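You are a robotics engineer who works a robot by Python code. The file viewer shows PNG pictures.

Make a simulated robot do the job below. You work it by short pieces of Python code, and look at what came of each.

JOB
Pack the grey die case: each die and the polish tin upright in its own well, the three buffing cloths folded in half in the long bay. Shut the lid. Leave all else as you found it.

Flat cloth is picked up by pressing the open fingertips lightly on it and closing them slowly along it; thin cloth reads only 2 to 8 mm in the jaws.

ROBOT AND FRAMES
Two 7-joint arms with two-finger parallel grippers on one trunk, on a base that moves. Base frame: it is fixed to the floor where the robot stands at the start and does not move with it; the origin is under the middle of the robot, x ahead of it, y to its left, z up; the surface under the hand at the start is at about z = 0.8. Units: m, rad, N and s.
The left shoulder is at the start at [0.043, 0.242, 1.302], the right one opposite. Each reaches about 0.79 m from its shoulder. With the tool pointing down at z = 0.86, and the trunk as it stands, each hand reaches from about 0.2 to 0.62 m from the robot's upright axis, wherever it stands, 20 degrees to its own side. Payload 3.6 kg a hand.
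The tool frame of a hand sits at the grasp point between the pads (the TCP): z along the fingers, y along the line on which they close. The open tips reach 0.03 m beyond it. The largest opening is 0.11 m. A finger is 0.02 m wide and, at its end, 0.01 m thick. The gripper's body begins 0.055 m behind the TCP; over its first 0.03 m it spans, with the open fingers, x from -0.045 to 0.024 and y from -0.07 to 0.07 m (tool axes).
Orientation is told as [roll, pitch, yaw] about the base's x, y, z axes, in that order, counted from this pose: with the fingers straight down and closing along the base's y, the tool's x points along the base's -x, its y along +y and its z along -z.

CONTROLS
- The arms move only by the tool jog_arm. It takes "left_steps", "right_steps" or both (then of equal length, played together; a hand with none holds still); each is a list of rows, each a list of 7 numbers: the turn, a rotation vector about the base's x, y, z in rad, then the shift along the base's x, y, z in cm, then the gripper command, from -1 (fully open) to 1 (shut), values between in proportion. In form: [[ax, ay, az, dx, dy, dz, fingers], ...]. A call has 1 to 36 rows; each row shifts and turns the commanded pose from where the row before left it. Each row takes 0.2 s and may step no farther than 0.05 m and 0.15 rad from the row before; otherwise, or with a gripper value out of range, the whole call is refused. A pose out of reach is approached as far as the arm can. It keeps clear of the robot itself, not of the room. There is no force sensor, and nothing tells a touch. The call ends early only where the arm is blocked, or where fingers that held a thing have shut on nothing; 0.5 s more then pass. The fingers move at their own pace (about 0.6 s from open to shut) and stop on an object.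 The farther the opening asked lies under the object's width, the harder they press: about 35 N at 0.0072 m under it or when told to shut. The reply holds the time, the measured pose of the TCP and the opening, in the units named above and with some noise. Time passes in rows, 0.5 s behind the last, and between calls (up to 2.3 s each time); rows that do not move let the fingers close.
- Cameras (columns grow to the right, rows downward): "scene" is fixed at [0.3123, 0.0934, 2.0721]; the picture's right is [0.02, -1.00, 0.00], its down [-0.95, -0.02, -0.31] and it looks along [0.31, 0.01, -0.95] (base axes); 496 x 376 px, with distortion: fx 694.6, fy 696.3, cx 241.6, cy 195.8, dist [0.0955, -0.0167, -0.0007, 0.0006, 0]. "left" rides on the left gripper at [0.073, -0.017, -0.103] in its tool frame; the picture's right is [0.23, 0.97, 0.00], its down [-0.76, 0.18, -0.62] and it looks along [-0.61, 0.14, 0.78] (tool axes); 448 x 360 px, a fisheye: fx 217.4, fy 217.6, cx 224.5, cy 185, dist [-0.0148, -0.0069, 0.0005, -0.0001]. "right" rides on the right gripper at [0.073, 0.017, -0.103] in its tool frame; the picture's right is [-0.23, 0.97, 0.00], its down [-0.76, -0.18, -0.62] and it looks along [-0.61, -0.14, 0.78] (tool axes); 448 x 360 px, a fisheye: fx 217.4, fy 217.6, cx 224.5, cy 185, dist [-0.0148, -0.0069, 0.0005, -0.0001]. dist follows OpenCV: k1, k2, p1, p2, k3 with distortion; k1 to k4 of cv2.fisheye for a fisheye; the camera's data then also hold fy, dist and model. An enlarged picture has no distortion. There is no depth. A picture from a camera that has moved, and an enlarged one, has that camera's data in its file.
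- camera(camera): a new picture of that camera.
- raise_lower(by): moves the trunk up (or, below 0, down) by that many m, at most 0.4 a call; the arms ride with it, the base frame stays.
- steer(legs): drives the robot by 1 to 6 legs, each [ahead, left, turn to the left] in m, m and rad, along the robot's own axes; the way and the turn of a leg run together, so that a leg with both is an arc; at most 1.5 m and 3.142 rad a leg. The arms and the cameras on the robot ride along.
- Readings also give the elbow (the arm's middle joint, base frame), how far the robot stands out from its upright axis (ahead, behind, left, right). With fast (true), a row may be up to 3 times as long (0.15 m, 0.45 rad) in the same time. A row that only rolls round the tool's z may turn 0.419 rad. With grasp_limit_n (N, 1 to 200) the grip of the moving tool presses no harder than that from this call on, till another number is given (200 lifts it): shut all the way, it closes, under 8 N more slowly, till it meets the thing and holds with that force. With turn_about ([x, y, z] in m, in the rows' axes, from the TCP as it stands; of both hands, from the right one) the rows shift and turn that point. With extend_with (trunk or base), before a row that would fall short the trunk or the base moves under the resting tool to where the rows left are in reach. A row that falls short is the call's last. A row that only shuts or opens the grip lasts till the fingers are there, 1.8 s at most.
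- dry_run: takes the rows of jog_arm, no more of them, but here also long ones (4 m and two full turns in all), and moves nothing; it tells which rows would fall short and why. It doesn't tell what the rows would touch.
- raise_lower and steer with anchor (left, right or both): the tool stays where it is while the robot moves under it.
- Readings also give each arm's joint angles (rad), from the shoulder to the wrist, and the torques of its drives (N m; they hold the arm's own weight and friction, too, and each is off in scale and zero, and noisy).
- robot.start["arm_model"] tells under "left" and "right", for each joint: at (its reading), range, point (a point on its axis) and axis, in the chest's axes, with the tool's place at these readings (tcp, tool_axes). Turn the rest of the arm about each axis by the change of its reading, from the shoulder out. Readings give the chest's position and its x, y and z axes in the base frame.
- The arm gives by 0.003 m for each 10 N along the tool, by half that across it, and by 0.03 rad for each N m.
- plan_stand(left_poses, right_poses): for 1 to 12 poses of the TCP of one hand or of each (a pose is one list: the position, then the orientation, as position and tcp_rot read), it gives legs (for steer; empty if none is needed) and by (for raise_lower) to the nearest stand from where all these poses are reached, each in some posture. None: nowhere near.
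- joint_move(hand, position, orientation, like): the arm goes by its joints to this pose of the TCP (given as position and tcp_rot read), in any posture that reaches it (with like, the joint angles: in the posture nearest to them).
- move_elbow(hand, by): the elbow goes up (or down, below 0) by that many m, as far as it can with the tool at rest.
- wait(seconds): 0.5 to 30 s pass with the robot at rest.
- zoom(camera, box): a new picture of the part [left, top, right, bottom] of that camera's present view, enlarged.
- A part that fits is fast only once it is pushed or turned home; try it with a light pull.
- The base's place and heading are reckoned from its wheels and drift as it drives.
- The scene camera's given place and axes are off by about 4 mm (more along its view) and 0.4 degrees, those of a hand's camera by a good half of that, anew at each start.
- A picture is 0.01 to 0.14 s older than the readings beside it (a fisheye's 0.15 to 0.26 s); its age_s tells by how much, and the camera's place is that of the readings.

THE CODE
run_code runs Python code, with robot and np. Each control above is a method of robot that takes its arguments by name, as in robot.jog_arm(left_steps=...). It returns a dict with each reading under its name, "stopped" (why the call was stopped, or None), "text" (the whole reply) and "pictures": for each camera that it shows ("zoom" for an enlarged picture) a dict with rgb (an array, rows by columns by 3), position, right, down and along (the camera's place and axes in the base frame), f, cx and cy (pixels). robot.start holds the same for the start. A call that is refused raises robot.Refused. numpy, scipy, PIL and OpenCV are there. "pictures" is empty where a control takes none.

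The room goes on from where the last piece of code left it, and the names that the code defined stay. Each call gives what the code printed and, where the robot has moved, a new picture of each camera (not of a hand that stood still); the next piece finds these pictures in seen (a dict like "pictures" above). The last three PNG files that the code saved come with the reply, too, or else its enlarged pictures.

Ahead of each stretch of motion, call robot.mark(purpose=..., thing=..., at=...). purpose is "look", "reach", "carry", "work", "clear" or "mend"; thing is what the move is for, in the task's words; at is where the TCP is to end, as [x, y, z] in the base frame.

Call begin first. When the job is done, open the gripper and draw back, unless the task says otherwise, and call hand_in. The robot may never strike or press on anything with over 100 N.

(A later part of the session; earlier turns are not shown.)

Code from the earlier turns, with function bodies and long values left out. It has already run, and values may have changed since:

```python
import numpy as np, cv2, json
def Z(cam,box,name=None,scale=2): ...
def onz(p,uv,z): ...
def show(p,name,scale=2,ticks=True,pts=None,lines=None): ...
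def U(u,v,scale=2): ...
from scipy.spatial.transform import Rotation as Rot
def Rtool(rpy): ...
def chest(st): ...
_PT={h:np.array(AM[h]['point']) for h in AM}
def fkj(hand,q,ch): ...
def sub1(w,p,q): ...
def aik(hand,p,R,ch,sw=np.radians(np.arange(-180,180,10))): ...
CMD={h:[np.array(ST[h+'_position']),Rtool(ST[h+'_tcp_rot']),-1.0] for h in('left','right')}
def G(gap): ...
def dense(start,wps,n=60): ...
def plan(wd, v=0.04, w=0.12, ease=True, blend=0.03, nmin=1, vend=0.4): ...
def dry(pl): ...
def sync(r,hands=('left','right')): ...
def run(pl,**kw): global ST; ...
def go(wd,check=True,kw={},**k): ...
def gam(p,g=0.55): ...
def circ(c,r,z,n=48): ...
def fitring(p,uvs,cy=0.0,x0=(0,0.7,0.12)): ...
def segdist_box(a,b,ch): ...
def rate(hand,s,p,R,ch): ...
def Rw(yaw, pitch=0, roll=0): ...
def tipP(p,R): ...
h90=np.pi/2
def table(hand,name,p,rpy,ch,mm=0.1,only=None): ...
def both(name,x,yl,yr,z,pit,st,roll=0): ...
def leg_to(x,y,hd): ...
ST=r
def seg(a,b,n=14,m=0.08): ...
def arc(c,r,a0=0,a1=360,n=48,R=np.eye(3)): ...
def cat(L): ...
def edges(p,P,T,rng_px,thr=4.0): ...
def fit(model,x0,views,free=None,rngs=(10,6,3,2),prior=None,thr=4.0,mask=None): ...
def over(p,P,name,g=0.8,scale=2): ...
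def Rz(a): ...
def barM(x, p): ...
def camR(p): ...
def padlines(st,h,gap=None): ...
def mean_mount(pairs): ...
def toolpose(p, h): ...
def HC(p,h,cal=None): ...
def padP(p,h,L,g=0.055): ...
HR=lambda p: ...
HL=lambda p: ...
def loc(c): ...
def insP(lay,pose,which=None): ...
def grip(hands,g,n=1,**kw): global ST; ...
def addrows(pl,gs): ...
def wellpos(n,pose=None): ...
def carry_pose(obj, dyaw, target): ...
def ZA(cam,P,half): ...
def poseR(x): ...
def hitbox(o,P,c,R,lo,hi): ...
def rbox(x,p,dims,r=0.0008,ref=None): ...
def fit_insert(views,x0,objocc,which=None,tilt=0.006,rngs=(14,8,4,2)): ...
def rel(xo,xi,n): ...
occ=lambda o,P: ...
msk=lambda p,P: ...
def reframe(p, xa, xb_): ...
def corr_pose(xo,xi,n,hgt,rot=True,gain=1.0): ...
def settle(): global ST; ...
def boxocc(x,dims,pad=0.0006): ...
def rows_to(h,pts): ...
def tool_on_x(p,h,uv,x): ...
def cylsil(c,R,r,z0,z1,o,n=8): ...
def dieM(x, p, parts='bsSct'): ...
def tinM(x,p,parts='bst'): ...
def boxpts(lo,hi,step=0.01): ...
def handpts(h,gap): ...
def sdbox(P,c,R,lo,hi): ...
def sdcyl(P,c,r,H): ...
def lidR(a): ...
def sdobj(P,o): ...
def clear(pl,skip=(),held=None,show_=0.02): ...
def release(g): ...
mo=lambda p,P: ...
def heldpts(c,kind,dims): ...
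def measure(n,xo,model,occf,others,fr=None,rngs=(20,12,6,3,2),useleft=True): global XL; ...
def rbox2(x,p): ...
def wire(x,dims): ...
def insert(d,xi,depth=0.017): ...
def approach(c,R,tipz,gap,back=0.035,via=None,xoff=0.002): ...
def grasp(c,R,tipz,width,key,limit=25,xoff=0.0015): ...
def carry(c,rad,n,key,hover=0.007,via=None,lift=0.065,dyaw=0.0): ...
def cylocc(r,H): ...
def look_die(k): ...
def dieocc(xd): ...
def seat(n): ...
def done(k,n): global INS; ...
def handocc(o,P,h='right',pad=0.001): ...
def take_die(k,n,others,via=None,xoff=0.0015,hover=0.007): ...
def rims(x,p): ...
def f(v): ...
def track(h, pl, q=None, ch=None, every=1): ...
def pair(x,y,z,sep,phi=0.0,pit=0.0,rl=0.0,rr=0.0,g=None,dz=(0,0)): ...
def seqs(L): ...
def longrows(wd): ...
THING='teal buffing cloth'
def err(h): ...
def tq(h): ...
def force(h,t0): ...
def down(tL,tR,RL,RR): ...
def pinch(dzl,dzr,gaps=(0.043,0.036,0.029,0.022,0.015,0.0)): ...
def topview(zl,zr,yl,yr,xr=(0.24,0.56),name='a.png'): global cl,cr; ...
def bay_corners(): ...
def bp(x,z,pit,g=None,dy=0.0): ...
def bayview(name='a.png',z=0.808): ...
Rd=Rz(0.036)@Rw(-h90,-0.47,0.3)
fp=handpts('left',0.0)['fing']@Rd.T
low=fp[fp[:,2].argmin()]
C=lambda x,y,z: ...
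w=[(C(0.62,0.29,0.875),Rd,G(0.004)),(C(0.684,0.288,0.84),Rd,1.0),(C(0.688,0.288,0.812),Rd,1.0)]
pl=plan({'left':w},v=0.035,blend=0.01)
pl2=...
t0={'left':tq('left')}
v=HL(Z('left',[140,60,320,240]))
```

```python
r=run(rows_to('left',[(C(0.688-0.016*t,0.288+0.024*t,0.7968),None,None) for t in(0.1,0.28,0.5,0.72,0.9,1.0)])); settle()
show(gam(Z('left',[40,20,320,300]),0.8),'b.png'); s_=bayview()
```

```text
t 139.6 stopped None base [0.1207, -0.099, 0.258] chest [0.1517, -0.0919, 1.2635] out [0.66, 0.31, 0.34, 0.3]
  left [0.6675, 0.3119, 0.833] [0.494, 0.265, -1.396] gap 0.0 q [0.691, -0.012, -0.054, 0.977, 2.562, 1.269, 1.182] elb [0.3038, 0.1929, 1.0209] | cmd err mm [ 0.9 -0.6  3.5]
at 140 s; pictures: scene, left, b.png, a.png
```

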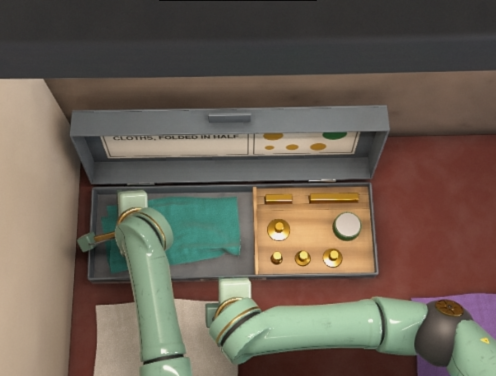

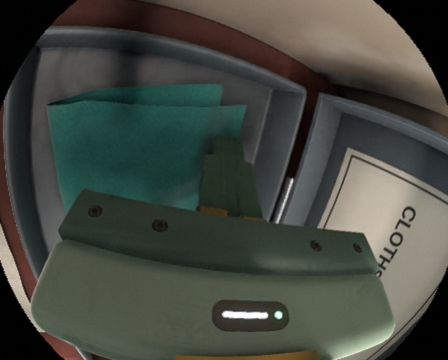

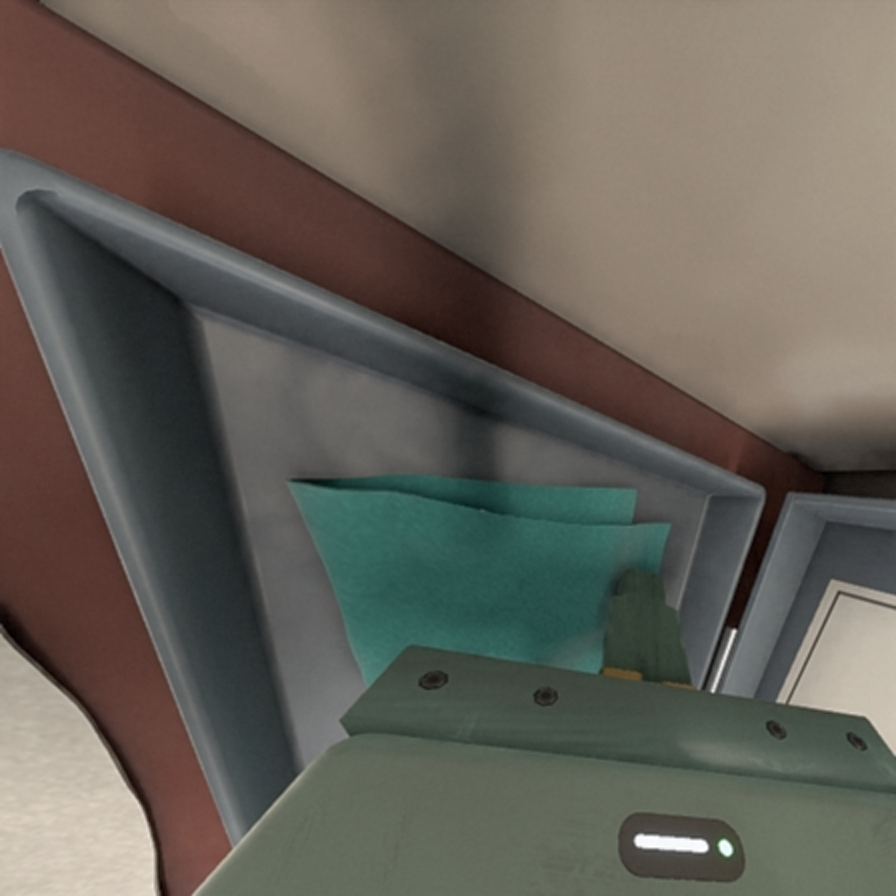

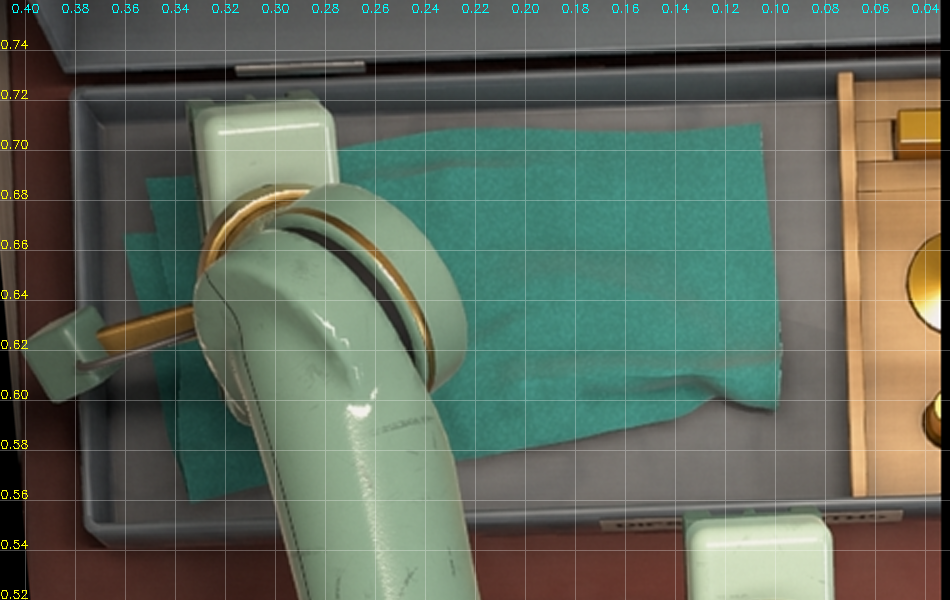

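```python
RL=Rz(0.04)@Rw(-h90,0.008,0.3); RR=Rz(0.04)@Rw(h90,-0.005,0.15)
pL=tipP([0.377,0.316,0.84],RL); pR=tipP([0.387,0.133,0.84],RR); cL=CMD['left'][0]
for h,p,R in(('left',pL,RL),('right',pR,RR)):
    print(h,[(s['sw'],s['q'][4].round(2),s['q'][5].round(2),s['e'][1].round(2)) for s in aik(h,p,R,chest(ST)) if (s['q'][5]>0)==(h=='left') and s['q'][4]>0 and s['q'][0]>-0.6])
wd={'left':[(cL+[-0.006,-0.003,0.035],None,None),([0.55,0.305,0.90],Rz(0.04)@Rw(-h90,-0.3,0.3),G(0.03)),(pL+[0.02,0,0.015],RL,G(0.05)),(pL,RL,G(0.05))],
    'right':[(None,None,None),([0.45,0.12,0.90],Rz(0.04)@Rw(h90,-0.2,0.12),G(0.03)),(pR+[0.01,0,0.01],RR,G(0.05)),(pR,RR,G(0.05))]}
pl=plan(wd,v=0.035,blend=0.008); print(len(pl['left']['rows']),dry(pl)); clear(pl,show_=0.03)
for q,ok,e in track('left',pl)[::3]: print('   ',q.round(2),ok,e.round(2))
```

```text
left [(-20, 1.78, 2.25, 0.08), (-10, 1.81, 2.38, 0.12), (0, 1.86, 2.48, 0.15), (10, 1.94, 2.56, 0.19), (20, 2.06, 2.59, 0.23), (30, 2.22, 2.57, 0.27), (40, 2.42, 2.51, 0.31), (50, 2.63, 2.41, 0.34), (60, 2.83, 2.28, 0.37)]
right [(0, 0.81, -2.17, -0.17), (10, 0.95, -2.15, -0.17), (20, 1.06, -2.1, -0.18), (30, 1.16, -2.03, -0.19), (40, 1.25, -1.94, -0.19), (50, 1.32, -1.83, -0.19), (60, 1.39, -1.72, -0.18), (70, 1.46, -1.59, -0.18), (80, 1.52, -1.46, -0.17), (90, 1.57, -1.33, -0.16), (100, 1.64, -1.19, -0.15), (110, 1.7, -1.05, -0.13), (120, 1.78, -0.91, -0.12)]
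11 every row is in reach
clearance mm (row): {'l/fing/table': (3.5, 0), 'l/fing/case': (21.9, 4), 'l/body/wall': (17.6, 10)}
    [ 0.68 -0.   -0.07  1.05  2.55  1.34  1.15] True [0.3  0.19 1.02]
    [ 0.49  0.12 -0.15  1.55  2.43  1.9   0.9 ] True [0.24 0.22 0.99]
    [ 0.32  0.32 -0.24  1.86  2.32  2.36  0.72] True [0.18 0.26 0.98]
    [ 0.15  0.5  -0.28  2.04  2.3   2.6   0.65] True [0.12 0.3  0.99]
at 140 s; pictures: scene
```

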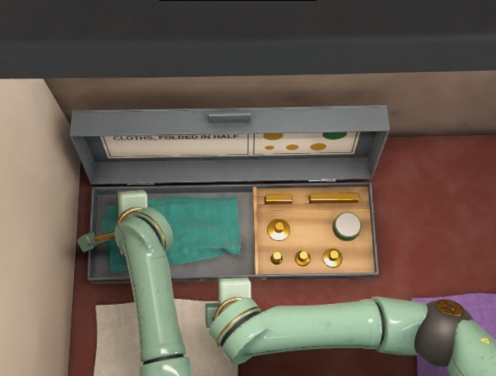

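```python
THING='white buffing cloth'; robot.mark(purpose='reach',thing=THING,at=[0.387,0.13,0.83])
def part(pl,a,b): return {h:dict(rows=pl[h]['rows'][a:b],P=pl[h]['P'][a:b+1],Q=pl[h]['Q'][a:b+1],G=pl[h]['G'][a:b+1]) for h in pl}
plw=pl; r=run(part(plw,0,8)); s_=bayview()
def swivel(h):
    ch=chest(ST); S=ch[1]@_PT[h][1]+ch[0]; pts=fkj(h,ST[h+'_joint angles'],ch)[2]; n=pts[5]-S; n/=np.linalg.norm(n); dn=np.array([0,0,-1.]); dn-=n*(n@dn); return np.degrees(sub1(n,dn,pts[3]-S))*(1 if h=='left' else -1)
print(swivel('left'),swivel('right'))
```

```text
t 142.2 stopped None base [0.1207, -0.0991, 0.258] chest [0.1518, -0.0913, 1.2627] out [0.47, 0.31, 0.43, 0.3]
  left [0.4441, 0.3074, 0.8903] [0.092, 0.295, -1.508] gap 0.0439 q [0.272, 0.421, -0.278, 1.944, 2.321, 2.499, 0.682] elb [0.156, 0.284, 0.9831] | cmd err mm [-0.4  0.9  1.6]
  right [0.4112, 0.1258, 0.886] [-0.068, -0.14, 1.623] gap 0.0437 q [0.792, -0.178, -1.299, 1.45, 1.244, -2.019, 0.698] elb [0.4061, -0.1881, 1.0359] | cmd err mm [-2.1 -0.1  0.1]
30.04931168889413 39.525073310930644
at 142 s; pictures: scene, right, left, a.png
```

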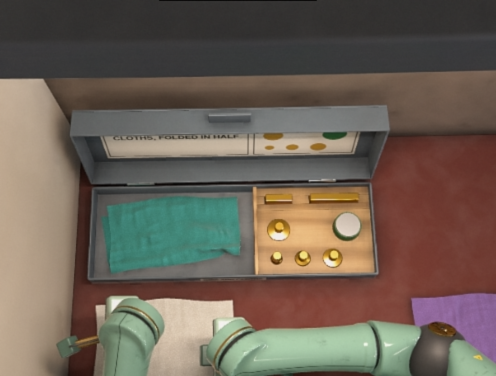

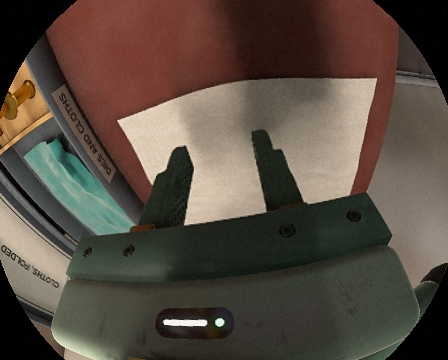

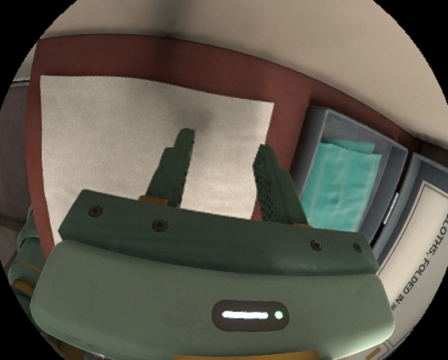

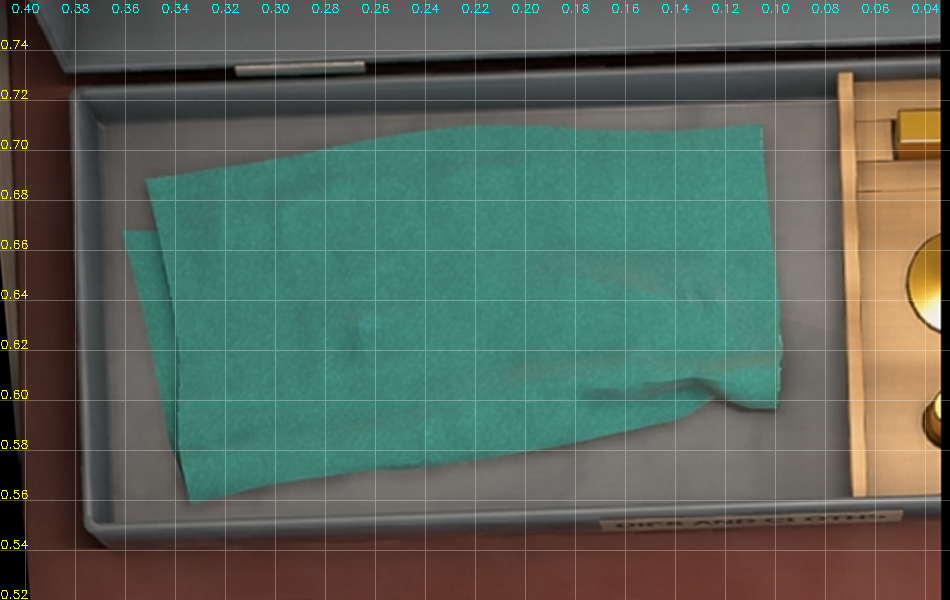

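```python
settle(); topview(0.7995,0.8015,0.32,0.13,xr=(0.22,0.54))
```

```text
at 143 s; pictures: scene, a.png
```

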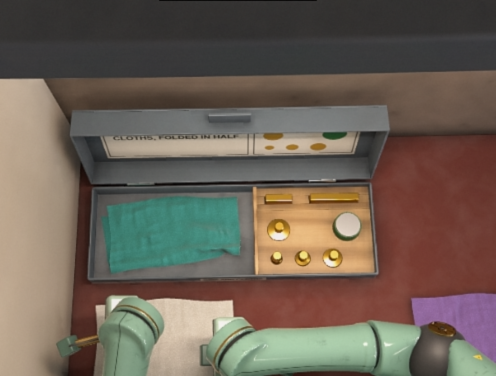

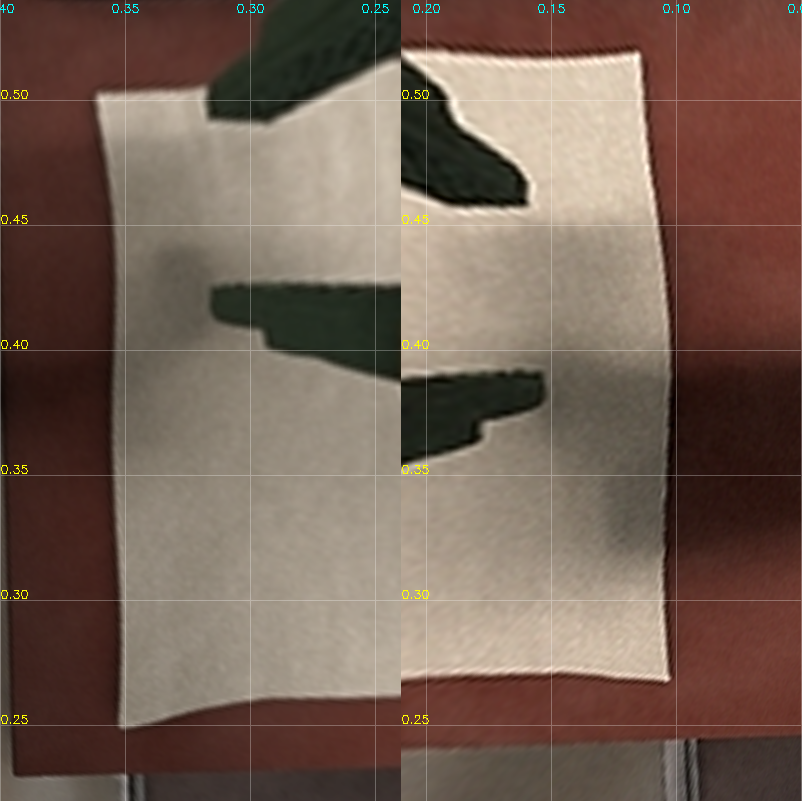

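```python
t0={h:tq(h) for h in('left','right')}; e0={'left':np.array([-0.0005,0.0008,0.001]),'right':np.array([-0.002,0.0,0.0003])}
TL=np.array([0.384,0.320,0.8019]); TR=np.array([0.400,0.134,0.8029]); g=G(0.045)
wd={h:[(tipP(T+[0.004,0,0.022],R)-e0[h],R,g),(tipP(T+[0,0,0.006],R)-e0[h],R,g)] for h,T,R in(('left',TL,RL),('right',TR,RR))}
pl=plan(wd,v=0.022,blend=0.005); t=dry(pl); print(t); clear(pl,show_=0.02); assert 'short' not in t
for q,ok,e in track('left',pl)[::2]: print('   ',q.round(2),ok,e.round(2))
r=run(pl); t0={h:tq(h) for h in('left','right')}; e1={h:err(h) for h in t0}
assert r['left_elbow'][1]<0.31
pl={}
for h in('left','right'): pl.update(rows_to(h,[(CMD[h][0]-[0,0,dz],None,None) for dz in(0.005,0.0085,0.0105)]))
r=run(pl); settle(); print({h:(round(force(h,t0[h]),1),((err(h)-e1[h])*1000).round(1)) for h in t0}, {h:Rot.from_matrix(Rtool(ST[h+'_tcp_rot'])@CMD[h][1].T).as_rotvec() for h in t0})
```

```text
every row is in reach
clearance mm (row): {'l/fing/table': (4.7, 5), 'l/body/wall': (14.6, 5), 'r/fing/table': (7.9, 5)}
    [ 0.25  0.42 -0.28  1.94  2.32  2.49  0.69] True [0.15 0.28 0.98]
    [ 0.16  0.44 -0.25  1.97  2.33  2.47  0.7 ] True [0.12 0.28 0.98]
    [ 0.09  0.42 -0.22  1.96  2.35  2.4   0.71] True [0.11 0.27 0.97]
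t 144.3 stopped None base [0.1207, -0.099, 0.258] chest [0.1516, -0.0912, 1.2633] out [0.42, 0.31, 0.43, 0.3]
  left [0.3848, 0.312, 0.8362] [-0.011, 0.295, -1.536] gap 0.0439 q [0.073, 0.401, -0.202, 1.944, 2.363, 2.354, 0.721] elb [0.1021, 0.2658, 0.9722] | cmd err mm [-0.3  1.6  0.6]
  right [0.3991, 0.1299, 0.8389] [-0.011, -0.147, 1.616] gap 0.0437 q [0.737, -0.194, -1.33, 1.314, 1.15, -1.826, 0.56] elb [0.3911, -0.187, 1.0269] | cmd err mm [-2.9  0.4  0.6]
t 145.2 stopped None base [0.1207, -0.0991, 0.258] chest [0.1505, -0.0927, 1.2641] out [0.42, 0.31, 0.42, 0.3]
  left [0.3845, 0.3119, 0.8295] [-0.009, 0.299, -1.534] gap 0.0439 q [0.066, 0.38, -0.19, 1.922, 2.365, 2.313, 0.731] elb [0.1019, 0.2601, 0.97] | cmd err mm [-0.6  1.5  4.4]
  right [0.4002, 0.1297, 0.8318] [-0.003, -0.148, 1.614] gap 0.0437 q [0.733, -0.197, -1.33, 1.283, 1.14, -1.792, 0.531] elb [0.389, -0.187, 1.027] | cmd err mm [-1.8  0.2  4. ]
{'left': (7.0, array([-0.3, -0.2,  3.8])), 'right': (10.8, array([ 1.1, -0.2,  3.4]))} {'left': array([-0.001 ,  0.0006, -0.0005]), 'right': array([-0.0041,  0.0019,  0.0028])}
at 146 s; pictures: scene, right, left
```

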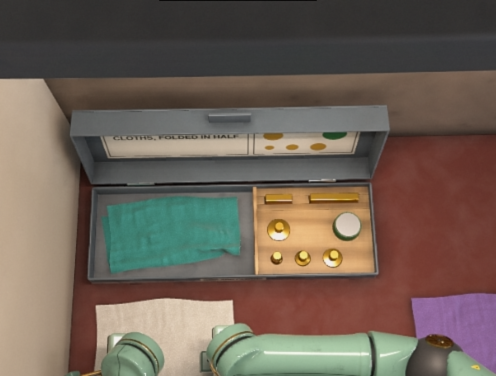

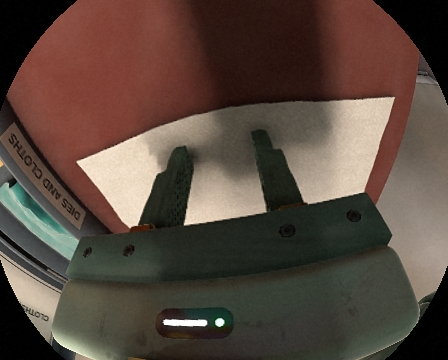

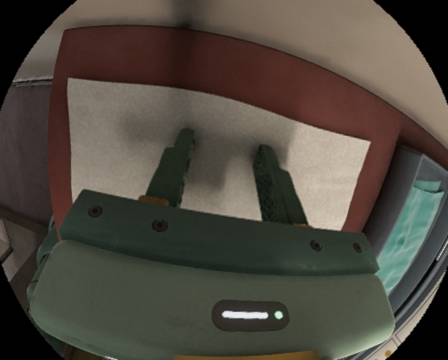

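```python
robot.mark(purpose='work',thing=THING,at=[0.40,0.13,0.832])
pl={}
for h in('left','right'): pl.update(rows_to(h,[(CMD[h][0]-[0,0,0.0015],None,None),(None,None,None),(None,None,G(0.037)),(None,None,G(0.029)),(None,None,G(0.021))]))
r=run(pl); settle(); topview(0.7995,0.8015,0.32,0.13,xr=(0.22,0.54))
show(gam(Z('left',[150,65,310,215]),0.8),'b.png'); show(gam(Z('right',[145,65,305,215]),0.8),'c.png');
```

```text
t 147.6 stopped stopped in row 4 (left hand): the held thing left the tool; the commanded pose is now the measured one base [0.1207, -0.099, 0.258] chest [0.1513, -0.0917, 1.2632] out [0.42, 0.31, 0.42, 0.3]
  left [0.3849, 0.3134, 0.8299] [-0.01, 0.299, -1.532] gap 0.0269 q [0.068, 0.382, -0.19, 1.925, 2.361, 2.321, 0.728] elb [0.1019, 0.2601, 0.97] | cmd err mm [-0.2  3.   6.3]
  right [0.3998, 0.1312, 0.8323] [-0.003, -0.148, 1.616] gap 0.0274 q [0.733, -0.199, -1.33, 1.286, 1.14, -1.794, 0.532] elb [0.3888, -0.1858, 1.0259] | cmd err mm [-2.2  1.7  6. ]
time_s: 147.6
left_position: [0.3849, 0.3134, 0.8299]
left_tcp_rot: [-0.01, 0.299, -1.532]
left_finger_gap: 0.0269
left_joint angles: [0.068, 0.382, -0.19, 1.925, 2.361, 2.321, 0.728]
left_joint torques: [4.86, 2.5, 2.21, 5.62, -0.1, -0.26, 0.14]
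left_elbow: [0.1019, 0.2601, 0.97]
right_position: [0.3998, 0.1312, 0.8323]
right_tcp_rot: [-0.003, -0.148, 1.616]
right_finger_gap: 0.0274
right_joint angles: [0.733, -0.199, -1.33, 1.286, 1.14, -1.794, 0.532]
right_joint torques: [13.31, -6.11, 5.25, 7.03, -0.21, 0.12, -0.01]
right_elbow: [0.3888, -0.1858, 1.0259]
left joints allow a turn about the
at 148 s; pictures: scene, right, left, a.png, b.png, c.png
```

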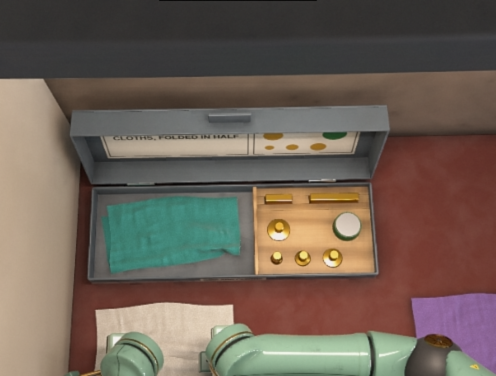

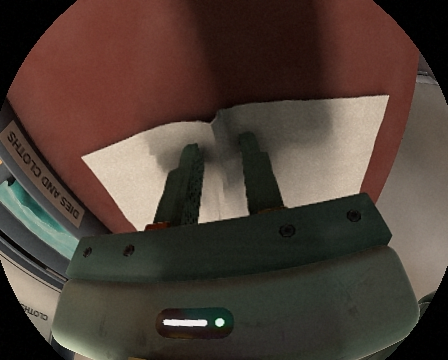

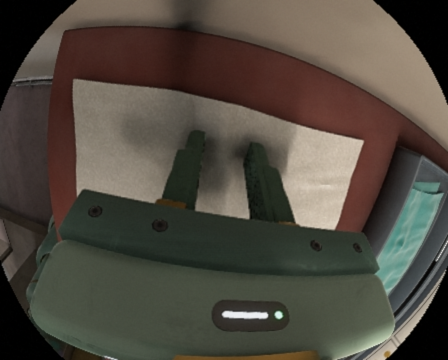

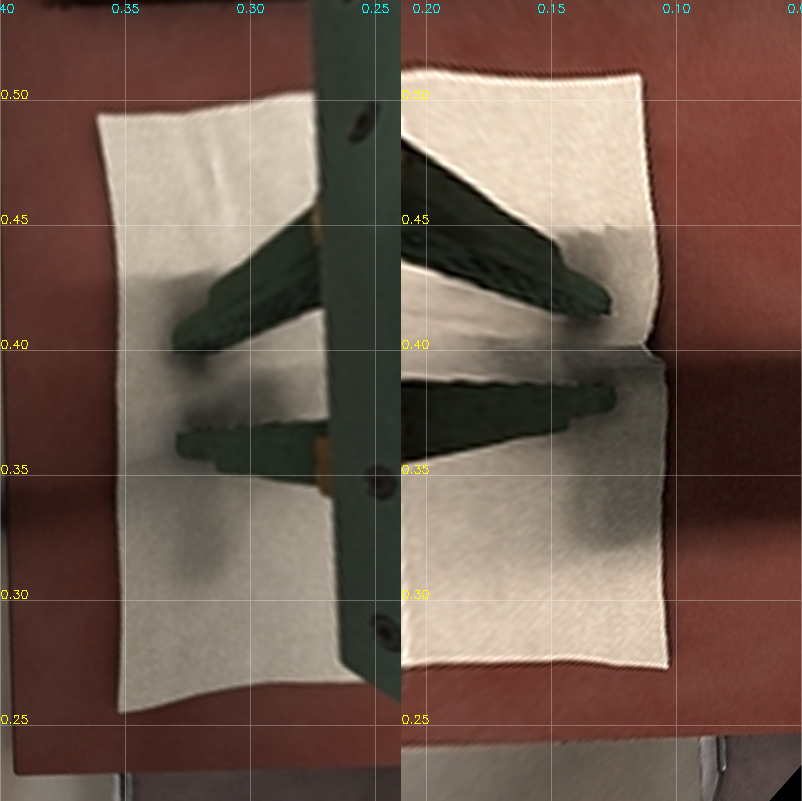

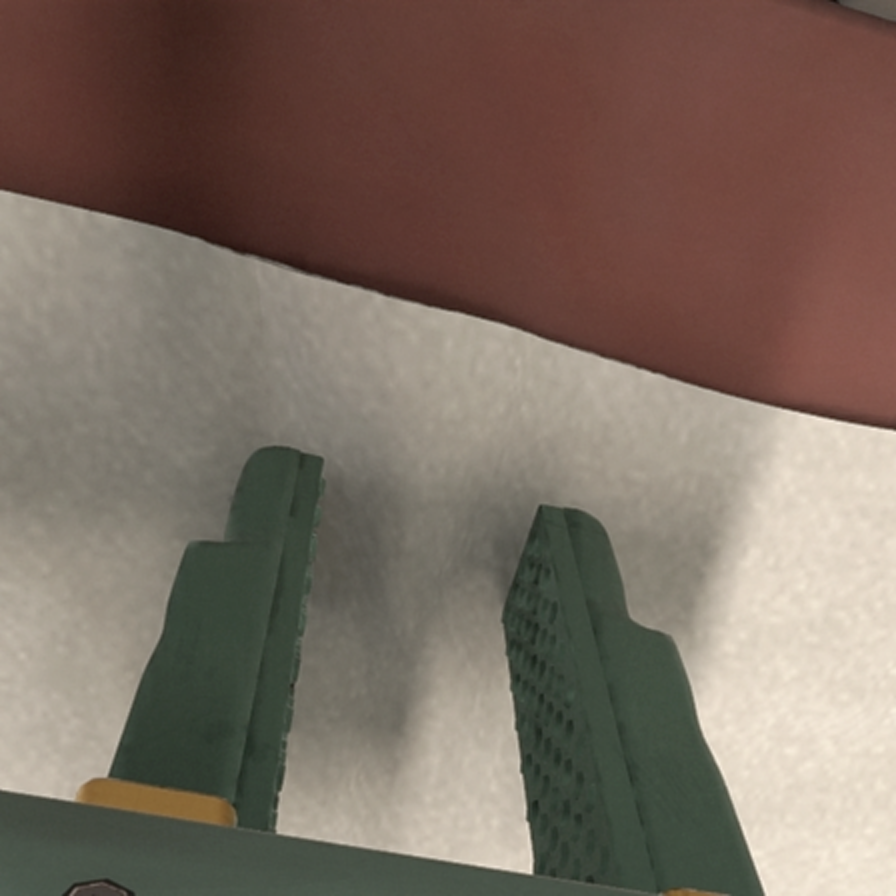

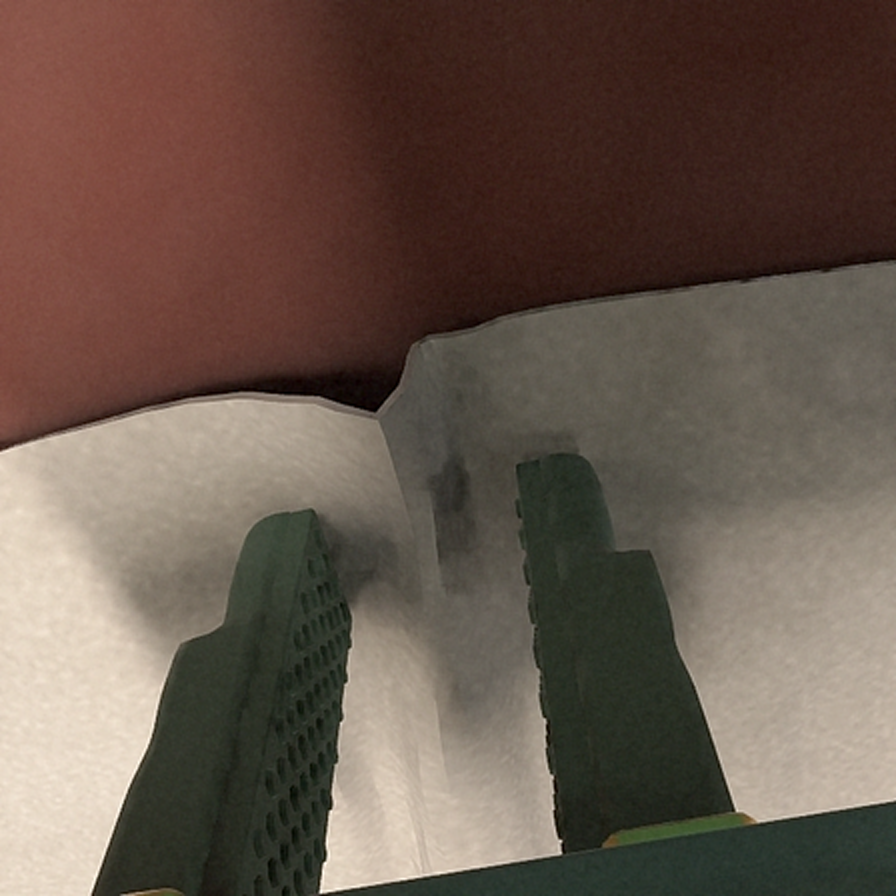

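```python
for h in('left','right'): CMD[h][2]=G(0.029)
pl={}
for h in('left','right'):
    c=CMD[h][0].copy(); pl.update(rows_to(h,[(c-[0,0,0.003],None,None),(c-[0,0,0.0048],None,None),(c-[0.0015,0,0.0048],None,None),(c-[0.004,0,0.0048],None,G(0.016)),(None,None,1.0)]))
r=run(pl,grasp_limit_n=35); settle(); topview(0.7995,0.8015,0.32,0.13,xr=(0.22,0.54))
show(gam(Z('left',[150,65,310,215]),0.8),'b.png'); show(gam(Z('right',[145,65,305,215]),0.8),'c.png');
```

```text
t 154.0 stopped None base [0.1207, -0.099, 0.258] chest [0.1505, -0.0923, 1.2638] out [0.42, 0.31, 0.42, 0.3]
  left [0.3801, 0.3121, 0.8297] [-0.002, 0.302, -1.529] gap 0.0055 q [0.049, 0.377, -0.18, 1.937, 2.358, 2.306, 0.733] elb [0.0971, 0.2582, 0.9689] | cmd err mm [-0.8 -1.3  4.6]
  right [0.3955, 0.131, 0.8321] [-0.009, -0.155, 1.62] gap 0.0024 q [0.726, -0.197, -1.335, 1.295, 1.129, -1.789, 0.536] elb [0.3879, -0.1869, 1.0248] | cmd err mm [-0.3 -0.2  4.6]
at 155 s; pictures: scene, right, left, a.png, b.png, c.png
```

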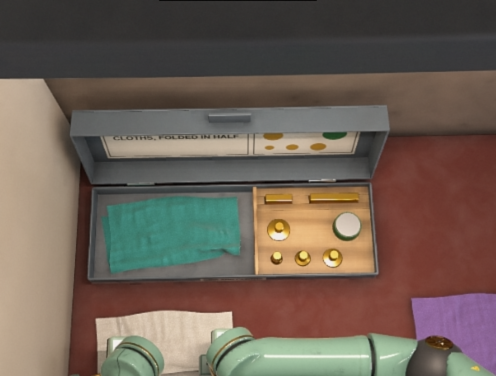

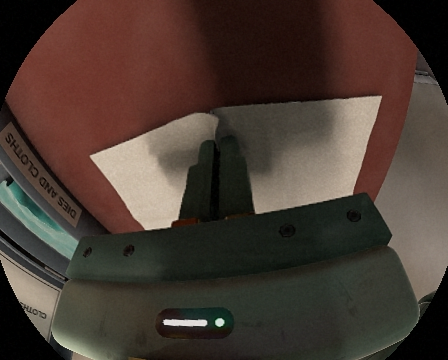

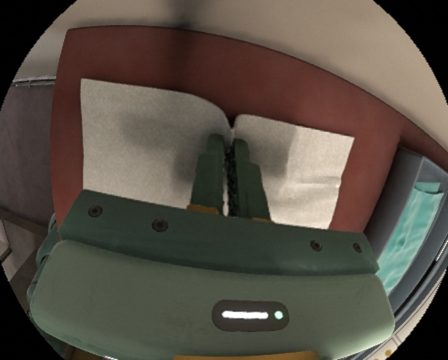

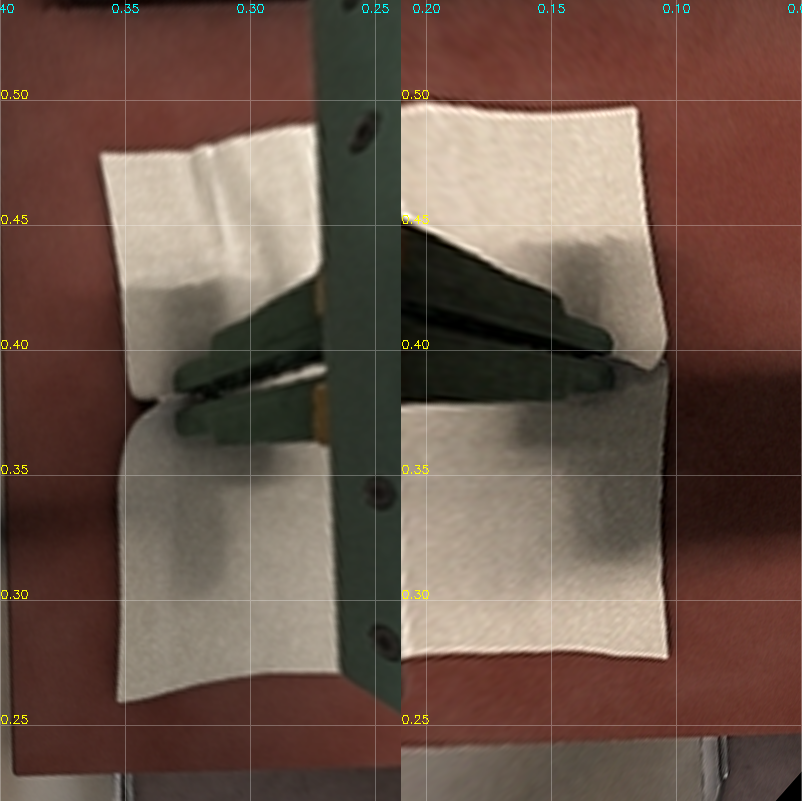

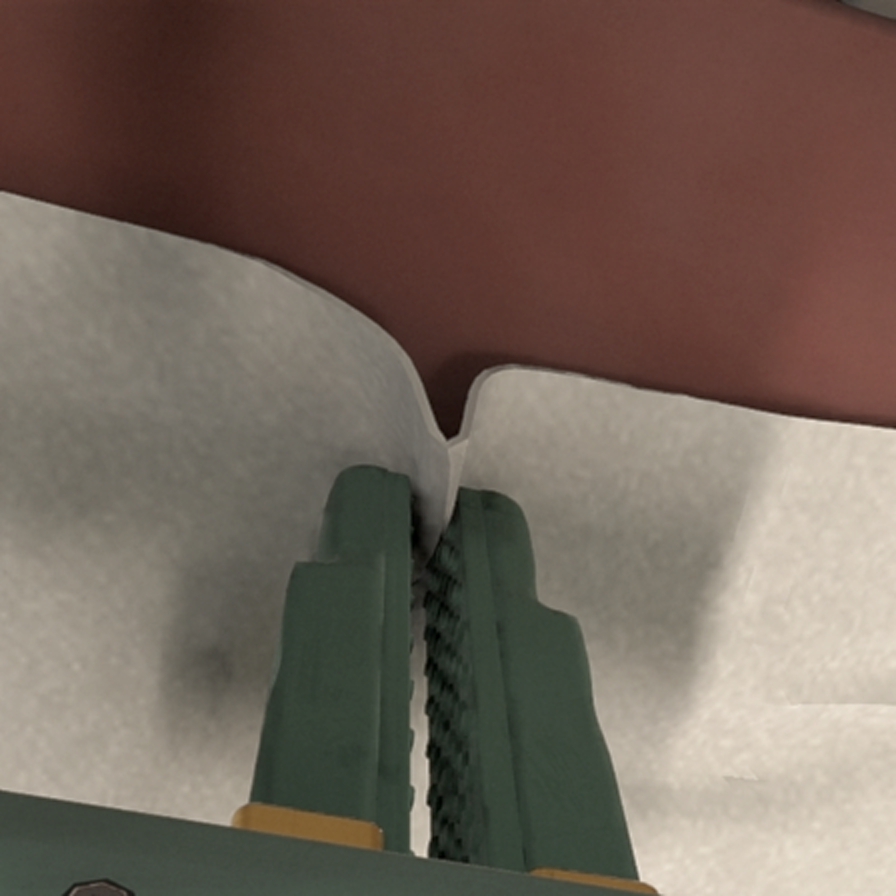

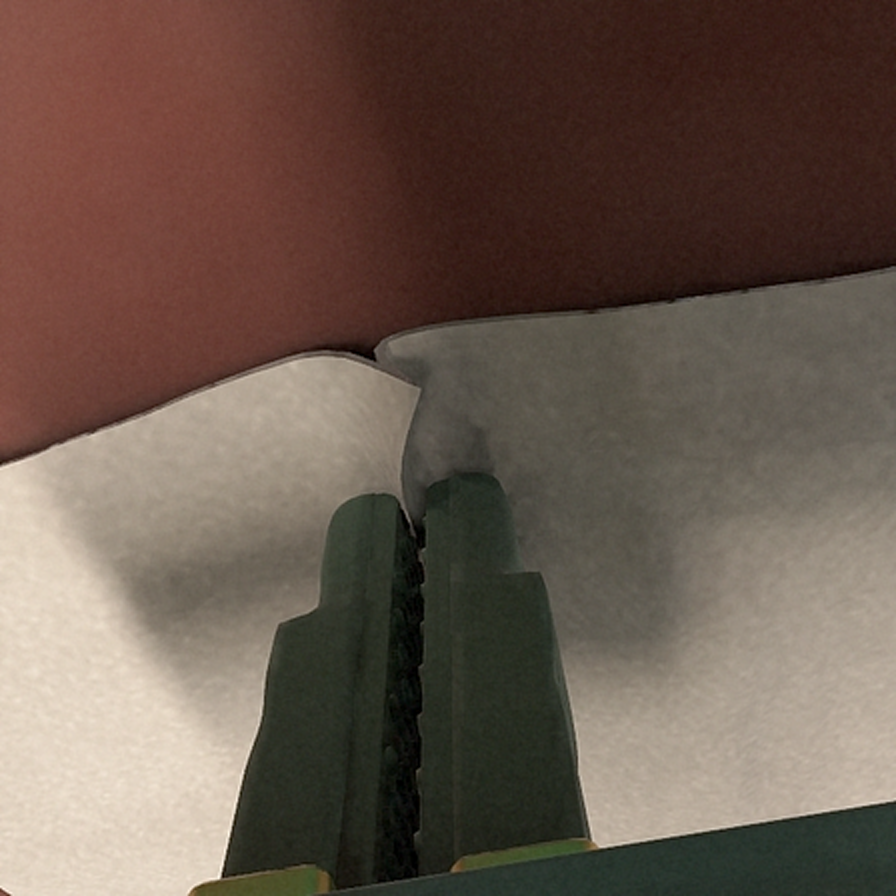

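```python
SEP=0.187; RLs=0.3; RRs=0.15; BY=0.222
def bp(x,z,pit,g=None,dy=0.0,y=None):
    w=pair(x,(BY+(x-0.636)*0.036 if y is None else y)+dy,z,SEP,0.036,pit,RLs,RRs,g); p,R,g_=w['right']; w['right']=(p+[0.005,0,0],R,g_); return w
seqA=[bp(0.392,0.835,-0.03,y=0.227),bp(0.425,0.90,-0.2,y=0.222),bp(0.485,0.965,-0.38,y=0.219),bp(0.58,0.98,-0.5),bp(0.69,0.975,-0.55),bp(0.713,0.957,-0.55)]
pl=plan(seqs(seqA),v=0.028,w=0.1,blend=0.015); print(len(pl['left']['rows']),dry(pl)); clear(pl,show_=0.03)
for q,ok,e in track('left',pl)[::2]: print('   ',q.round(2),ok,e.round(3))
```

```text
17 every row is in reach
clearance mm (row): {'l/fing/lid': (23.2, 16), 'l/fing/table': (-1.1, 0), 'l/body/wall': (11.6, 0), 'r/fing/lid': (19.0, 16), 'r/fing/table': (1.7, 0)}
    [ 0.06  0.39 -0.19  1.95  2.36  2.34  0.72] True [0.099 0.262 0.971]
    [ 0.12  0.46 -0.2   2.09  2.33  2.48  0.69] True [0.11  0.284 0.981]
    [ 0.2   0.48 -0.21  2.17  2.32  2.55  0.69] True [0.13  0.295 0.987]
    [ 0.32  0.45 -0.22  2.18  2.31  2.56  0.69] True [0.163 0.297 0.993]
    [ 0.42  0.35 -0.21  2.07  2.32  2.45  0.71] True [0.202 0.276 0.993]
    [ 0.52  0.22 -0.17  1.91  2.35  2.25  0.77] True [0.241 0.247 0.997]
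    [ 0.63  0.12 -0.15  1.68  2.38  2.05  0.83] True [0.279 0.225 1.013]
    [ 0.76  0.03 -0.11  1.42  2.43  1.83  0.92] True [0.315 0.209 1.037]
    [ 0.82 -0.   -0.09  1.25  2.46  1.68  0.99] True [0.33  0.202 1.049]
at 155 s; pictures: scene
```

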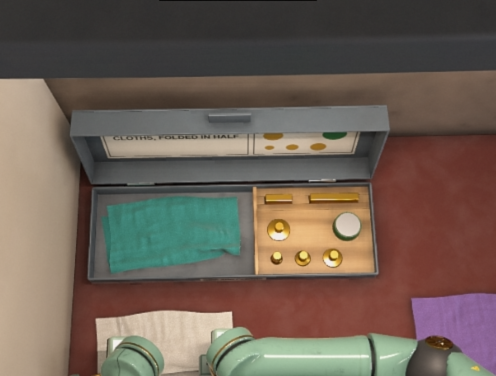

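```python
seqA=[bp(0.392,0.835,-0.03,y=0.222),bp(0.425,0.90,-0.2,y=0.203),bp(0.485,0.965,-0.38,y=0.197),bp(0.58,0.98,-0.5,dy=-0.008),bp(0.69,0.975,-0.55),bp(0.713,0.957,-0.55)]
pl=plan(seqs(seqA),v=0.028,w=0.1,blend=0.015); t=dry(pl); print(t); assert 'short' not in t
print(max(e[1] for q,ok,e in track('left',pl)))
robot.mark(purpose='carry',thing=THING,at=[0.59,0.125,0.848])
r=run(pl,grasp_limit_n=200); settle()
show(gam(Z('left',[110,10,330,220]),0.8),'b.png'); show(gam(Z('right',[120,10,340,220]),0.8),'c.png'); s_=bayview()
```

```text
every row is in reach
0.29587837377741516
t 158.8 stopped None base [0.1207, -0.099, 0.258] chest [0.1519, -0.0914, 1.2638] out [0.69, 0.31, 0.33, 0.3]
  left [0.6952, 0.3076, 0.9803] [0.569, 0.253, -1.373] gap 0.0022 q [0.812, 0.0, -0.096, 1.262, 2.461, 1.689, 0.991] elb [0.33, 0.2031, 1.0481] | cmd err mm [ 0.2 -1.2 -1.1]
  right [0.7059, 0.1267, 0.9812] [-0.551, -0.124, 1.688] gap 0.0024 q [1.241, -0.194, -1.199, 0.829, 0.948, -1.482, 0.037] elb [0.4801, -0.1651, 1.1499] | cmd err mm [-0.1  0.4 -1.1]
at 160 s; pictures: scene, right, left, b.png, c.png, a.png
```

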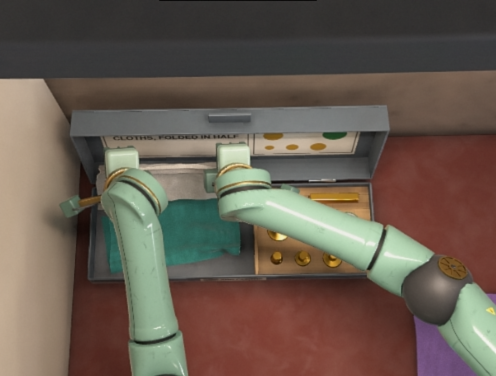

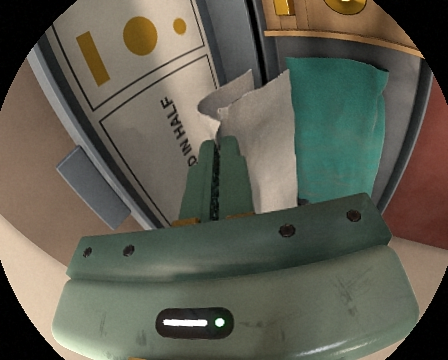

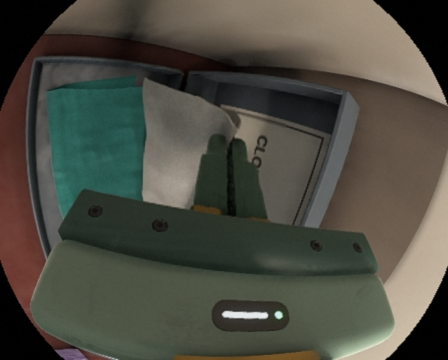

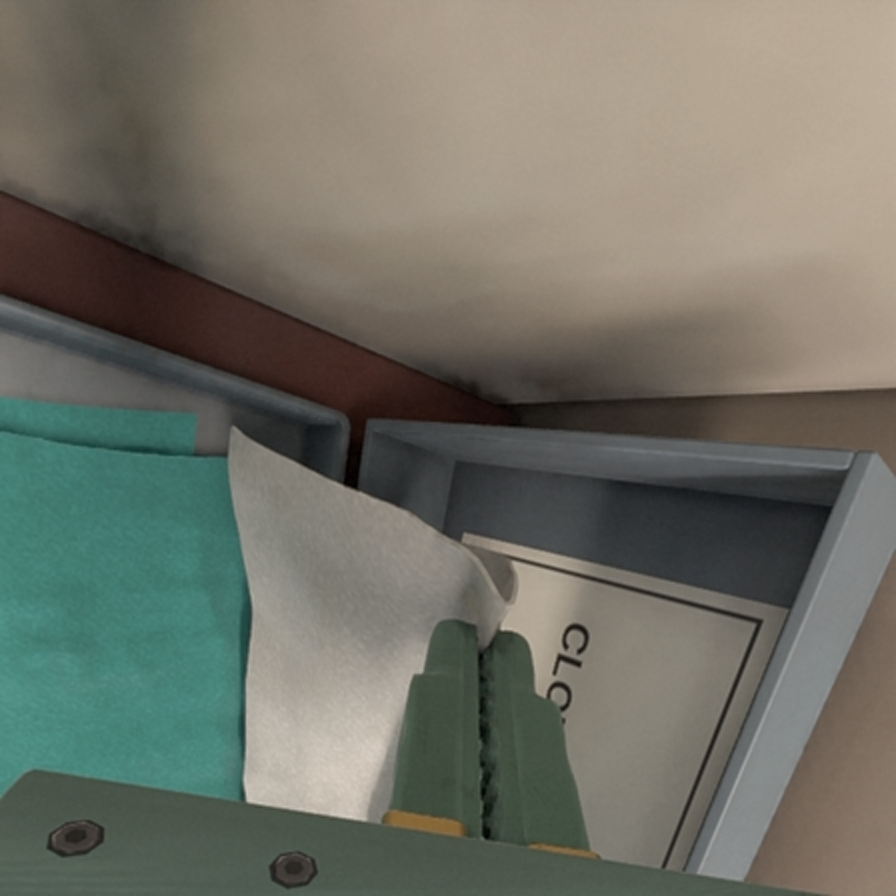

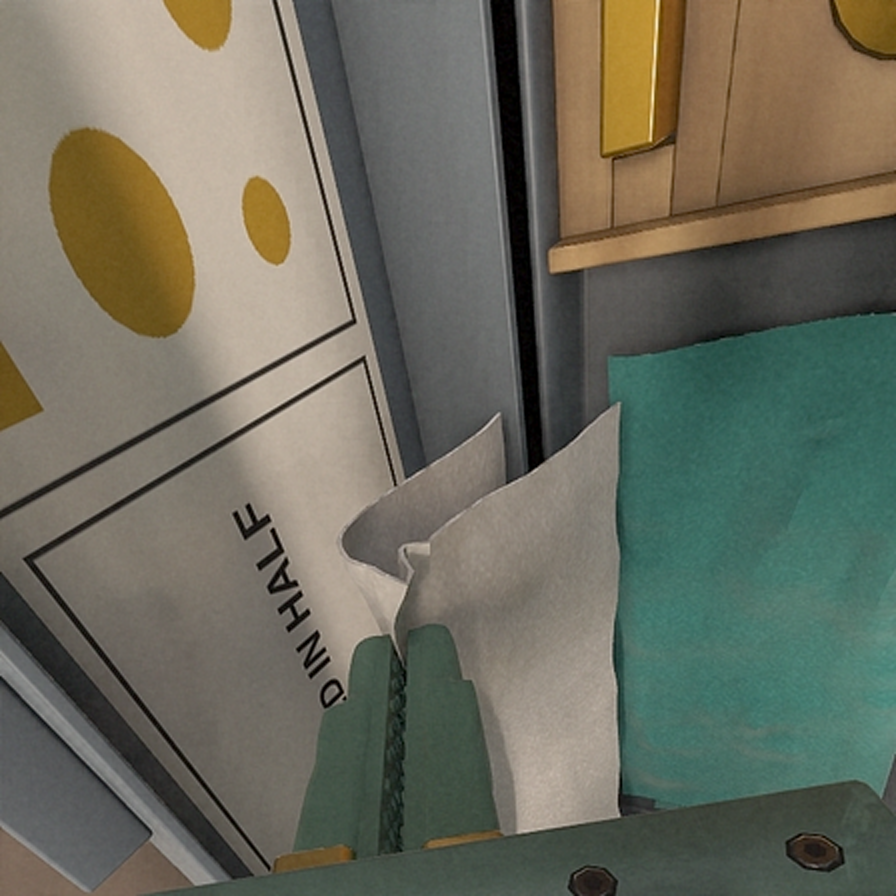

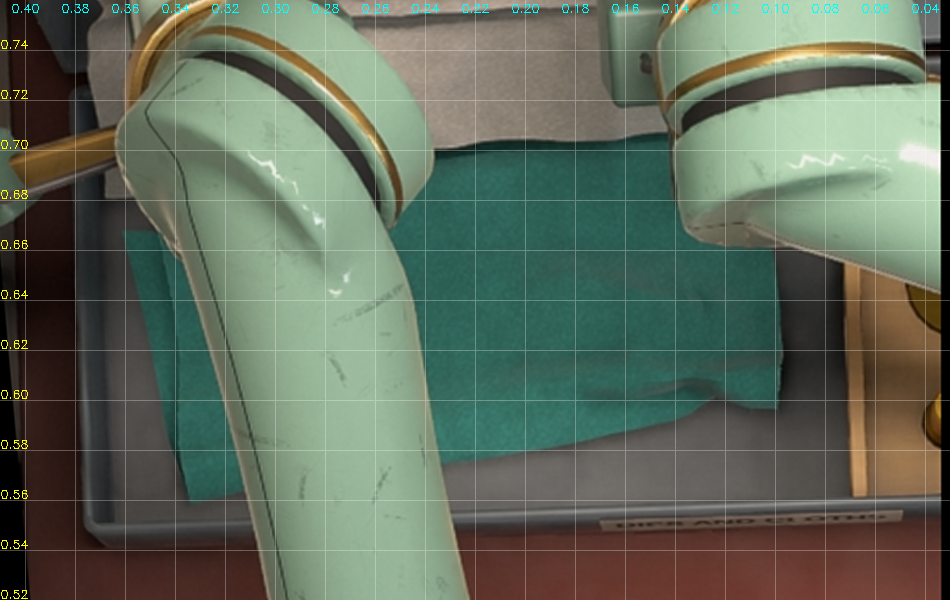

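```python
s=bayview('a.png')
Z('scene',[100,0,400,230],'b.png',2)
DY=-0.005
pl=plan(seqs([bp(0.708,0.925,-0.55,1,DY*0.6),bp(0.665,0.865,-0.57,1,DY),bp(0.625,0.828,-0.6,1,DY),bp(0.604,0.825,-0.6,1,DY)]),v=0.015,w=0.1,blend=0.006)
print(len(pl['left']['rows'])); print(dry(pl)); clear(pl)
print([np.round(e,3) for q,ok,e in track('left',pl)][::3])
```

```text
14
every row is in reach
clearance mm (row): {'l/fing/table': (17.9, 13), 'r/fing/lid': (19.1, 0), 'r/fing/table': (19.1, 13)}
[array([0.328, 0.202, 1.045]), array([0.308, 0.194, 1.025]), array([0.279, 0.187, 1.002]), array([0.244, 0.18 , 0.982]), array([0.21 , 0.175, 0.967])]
at 160 s; pictures: scene, a.png, b.png
```

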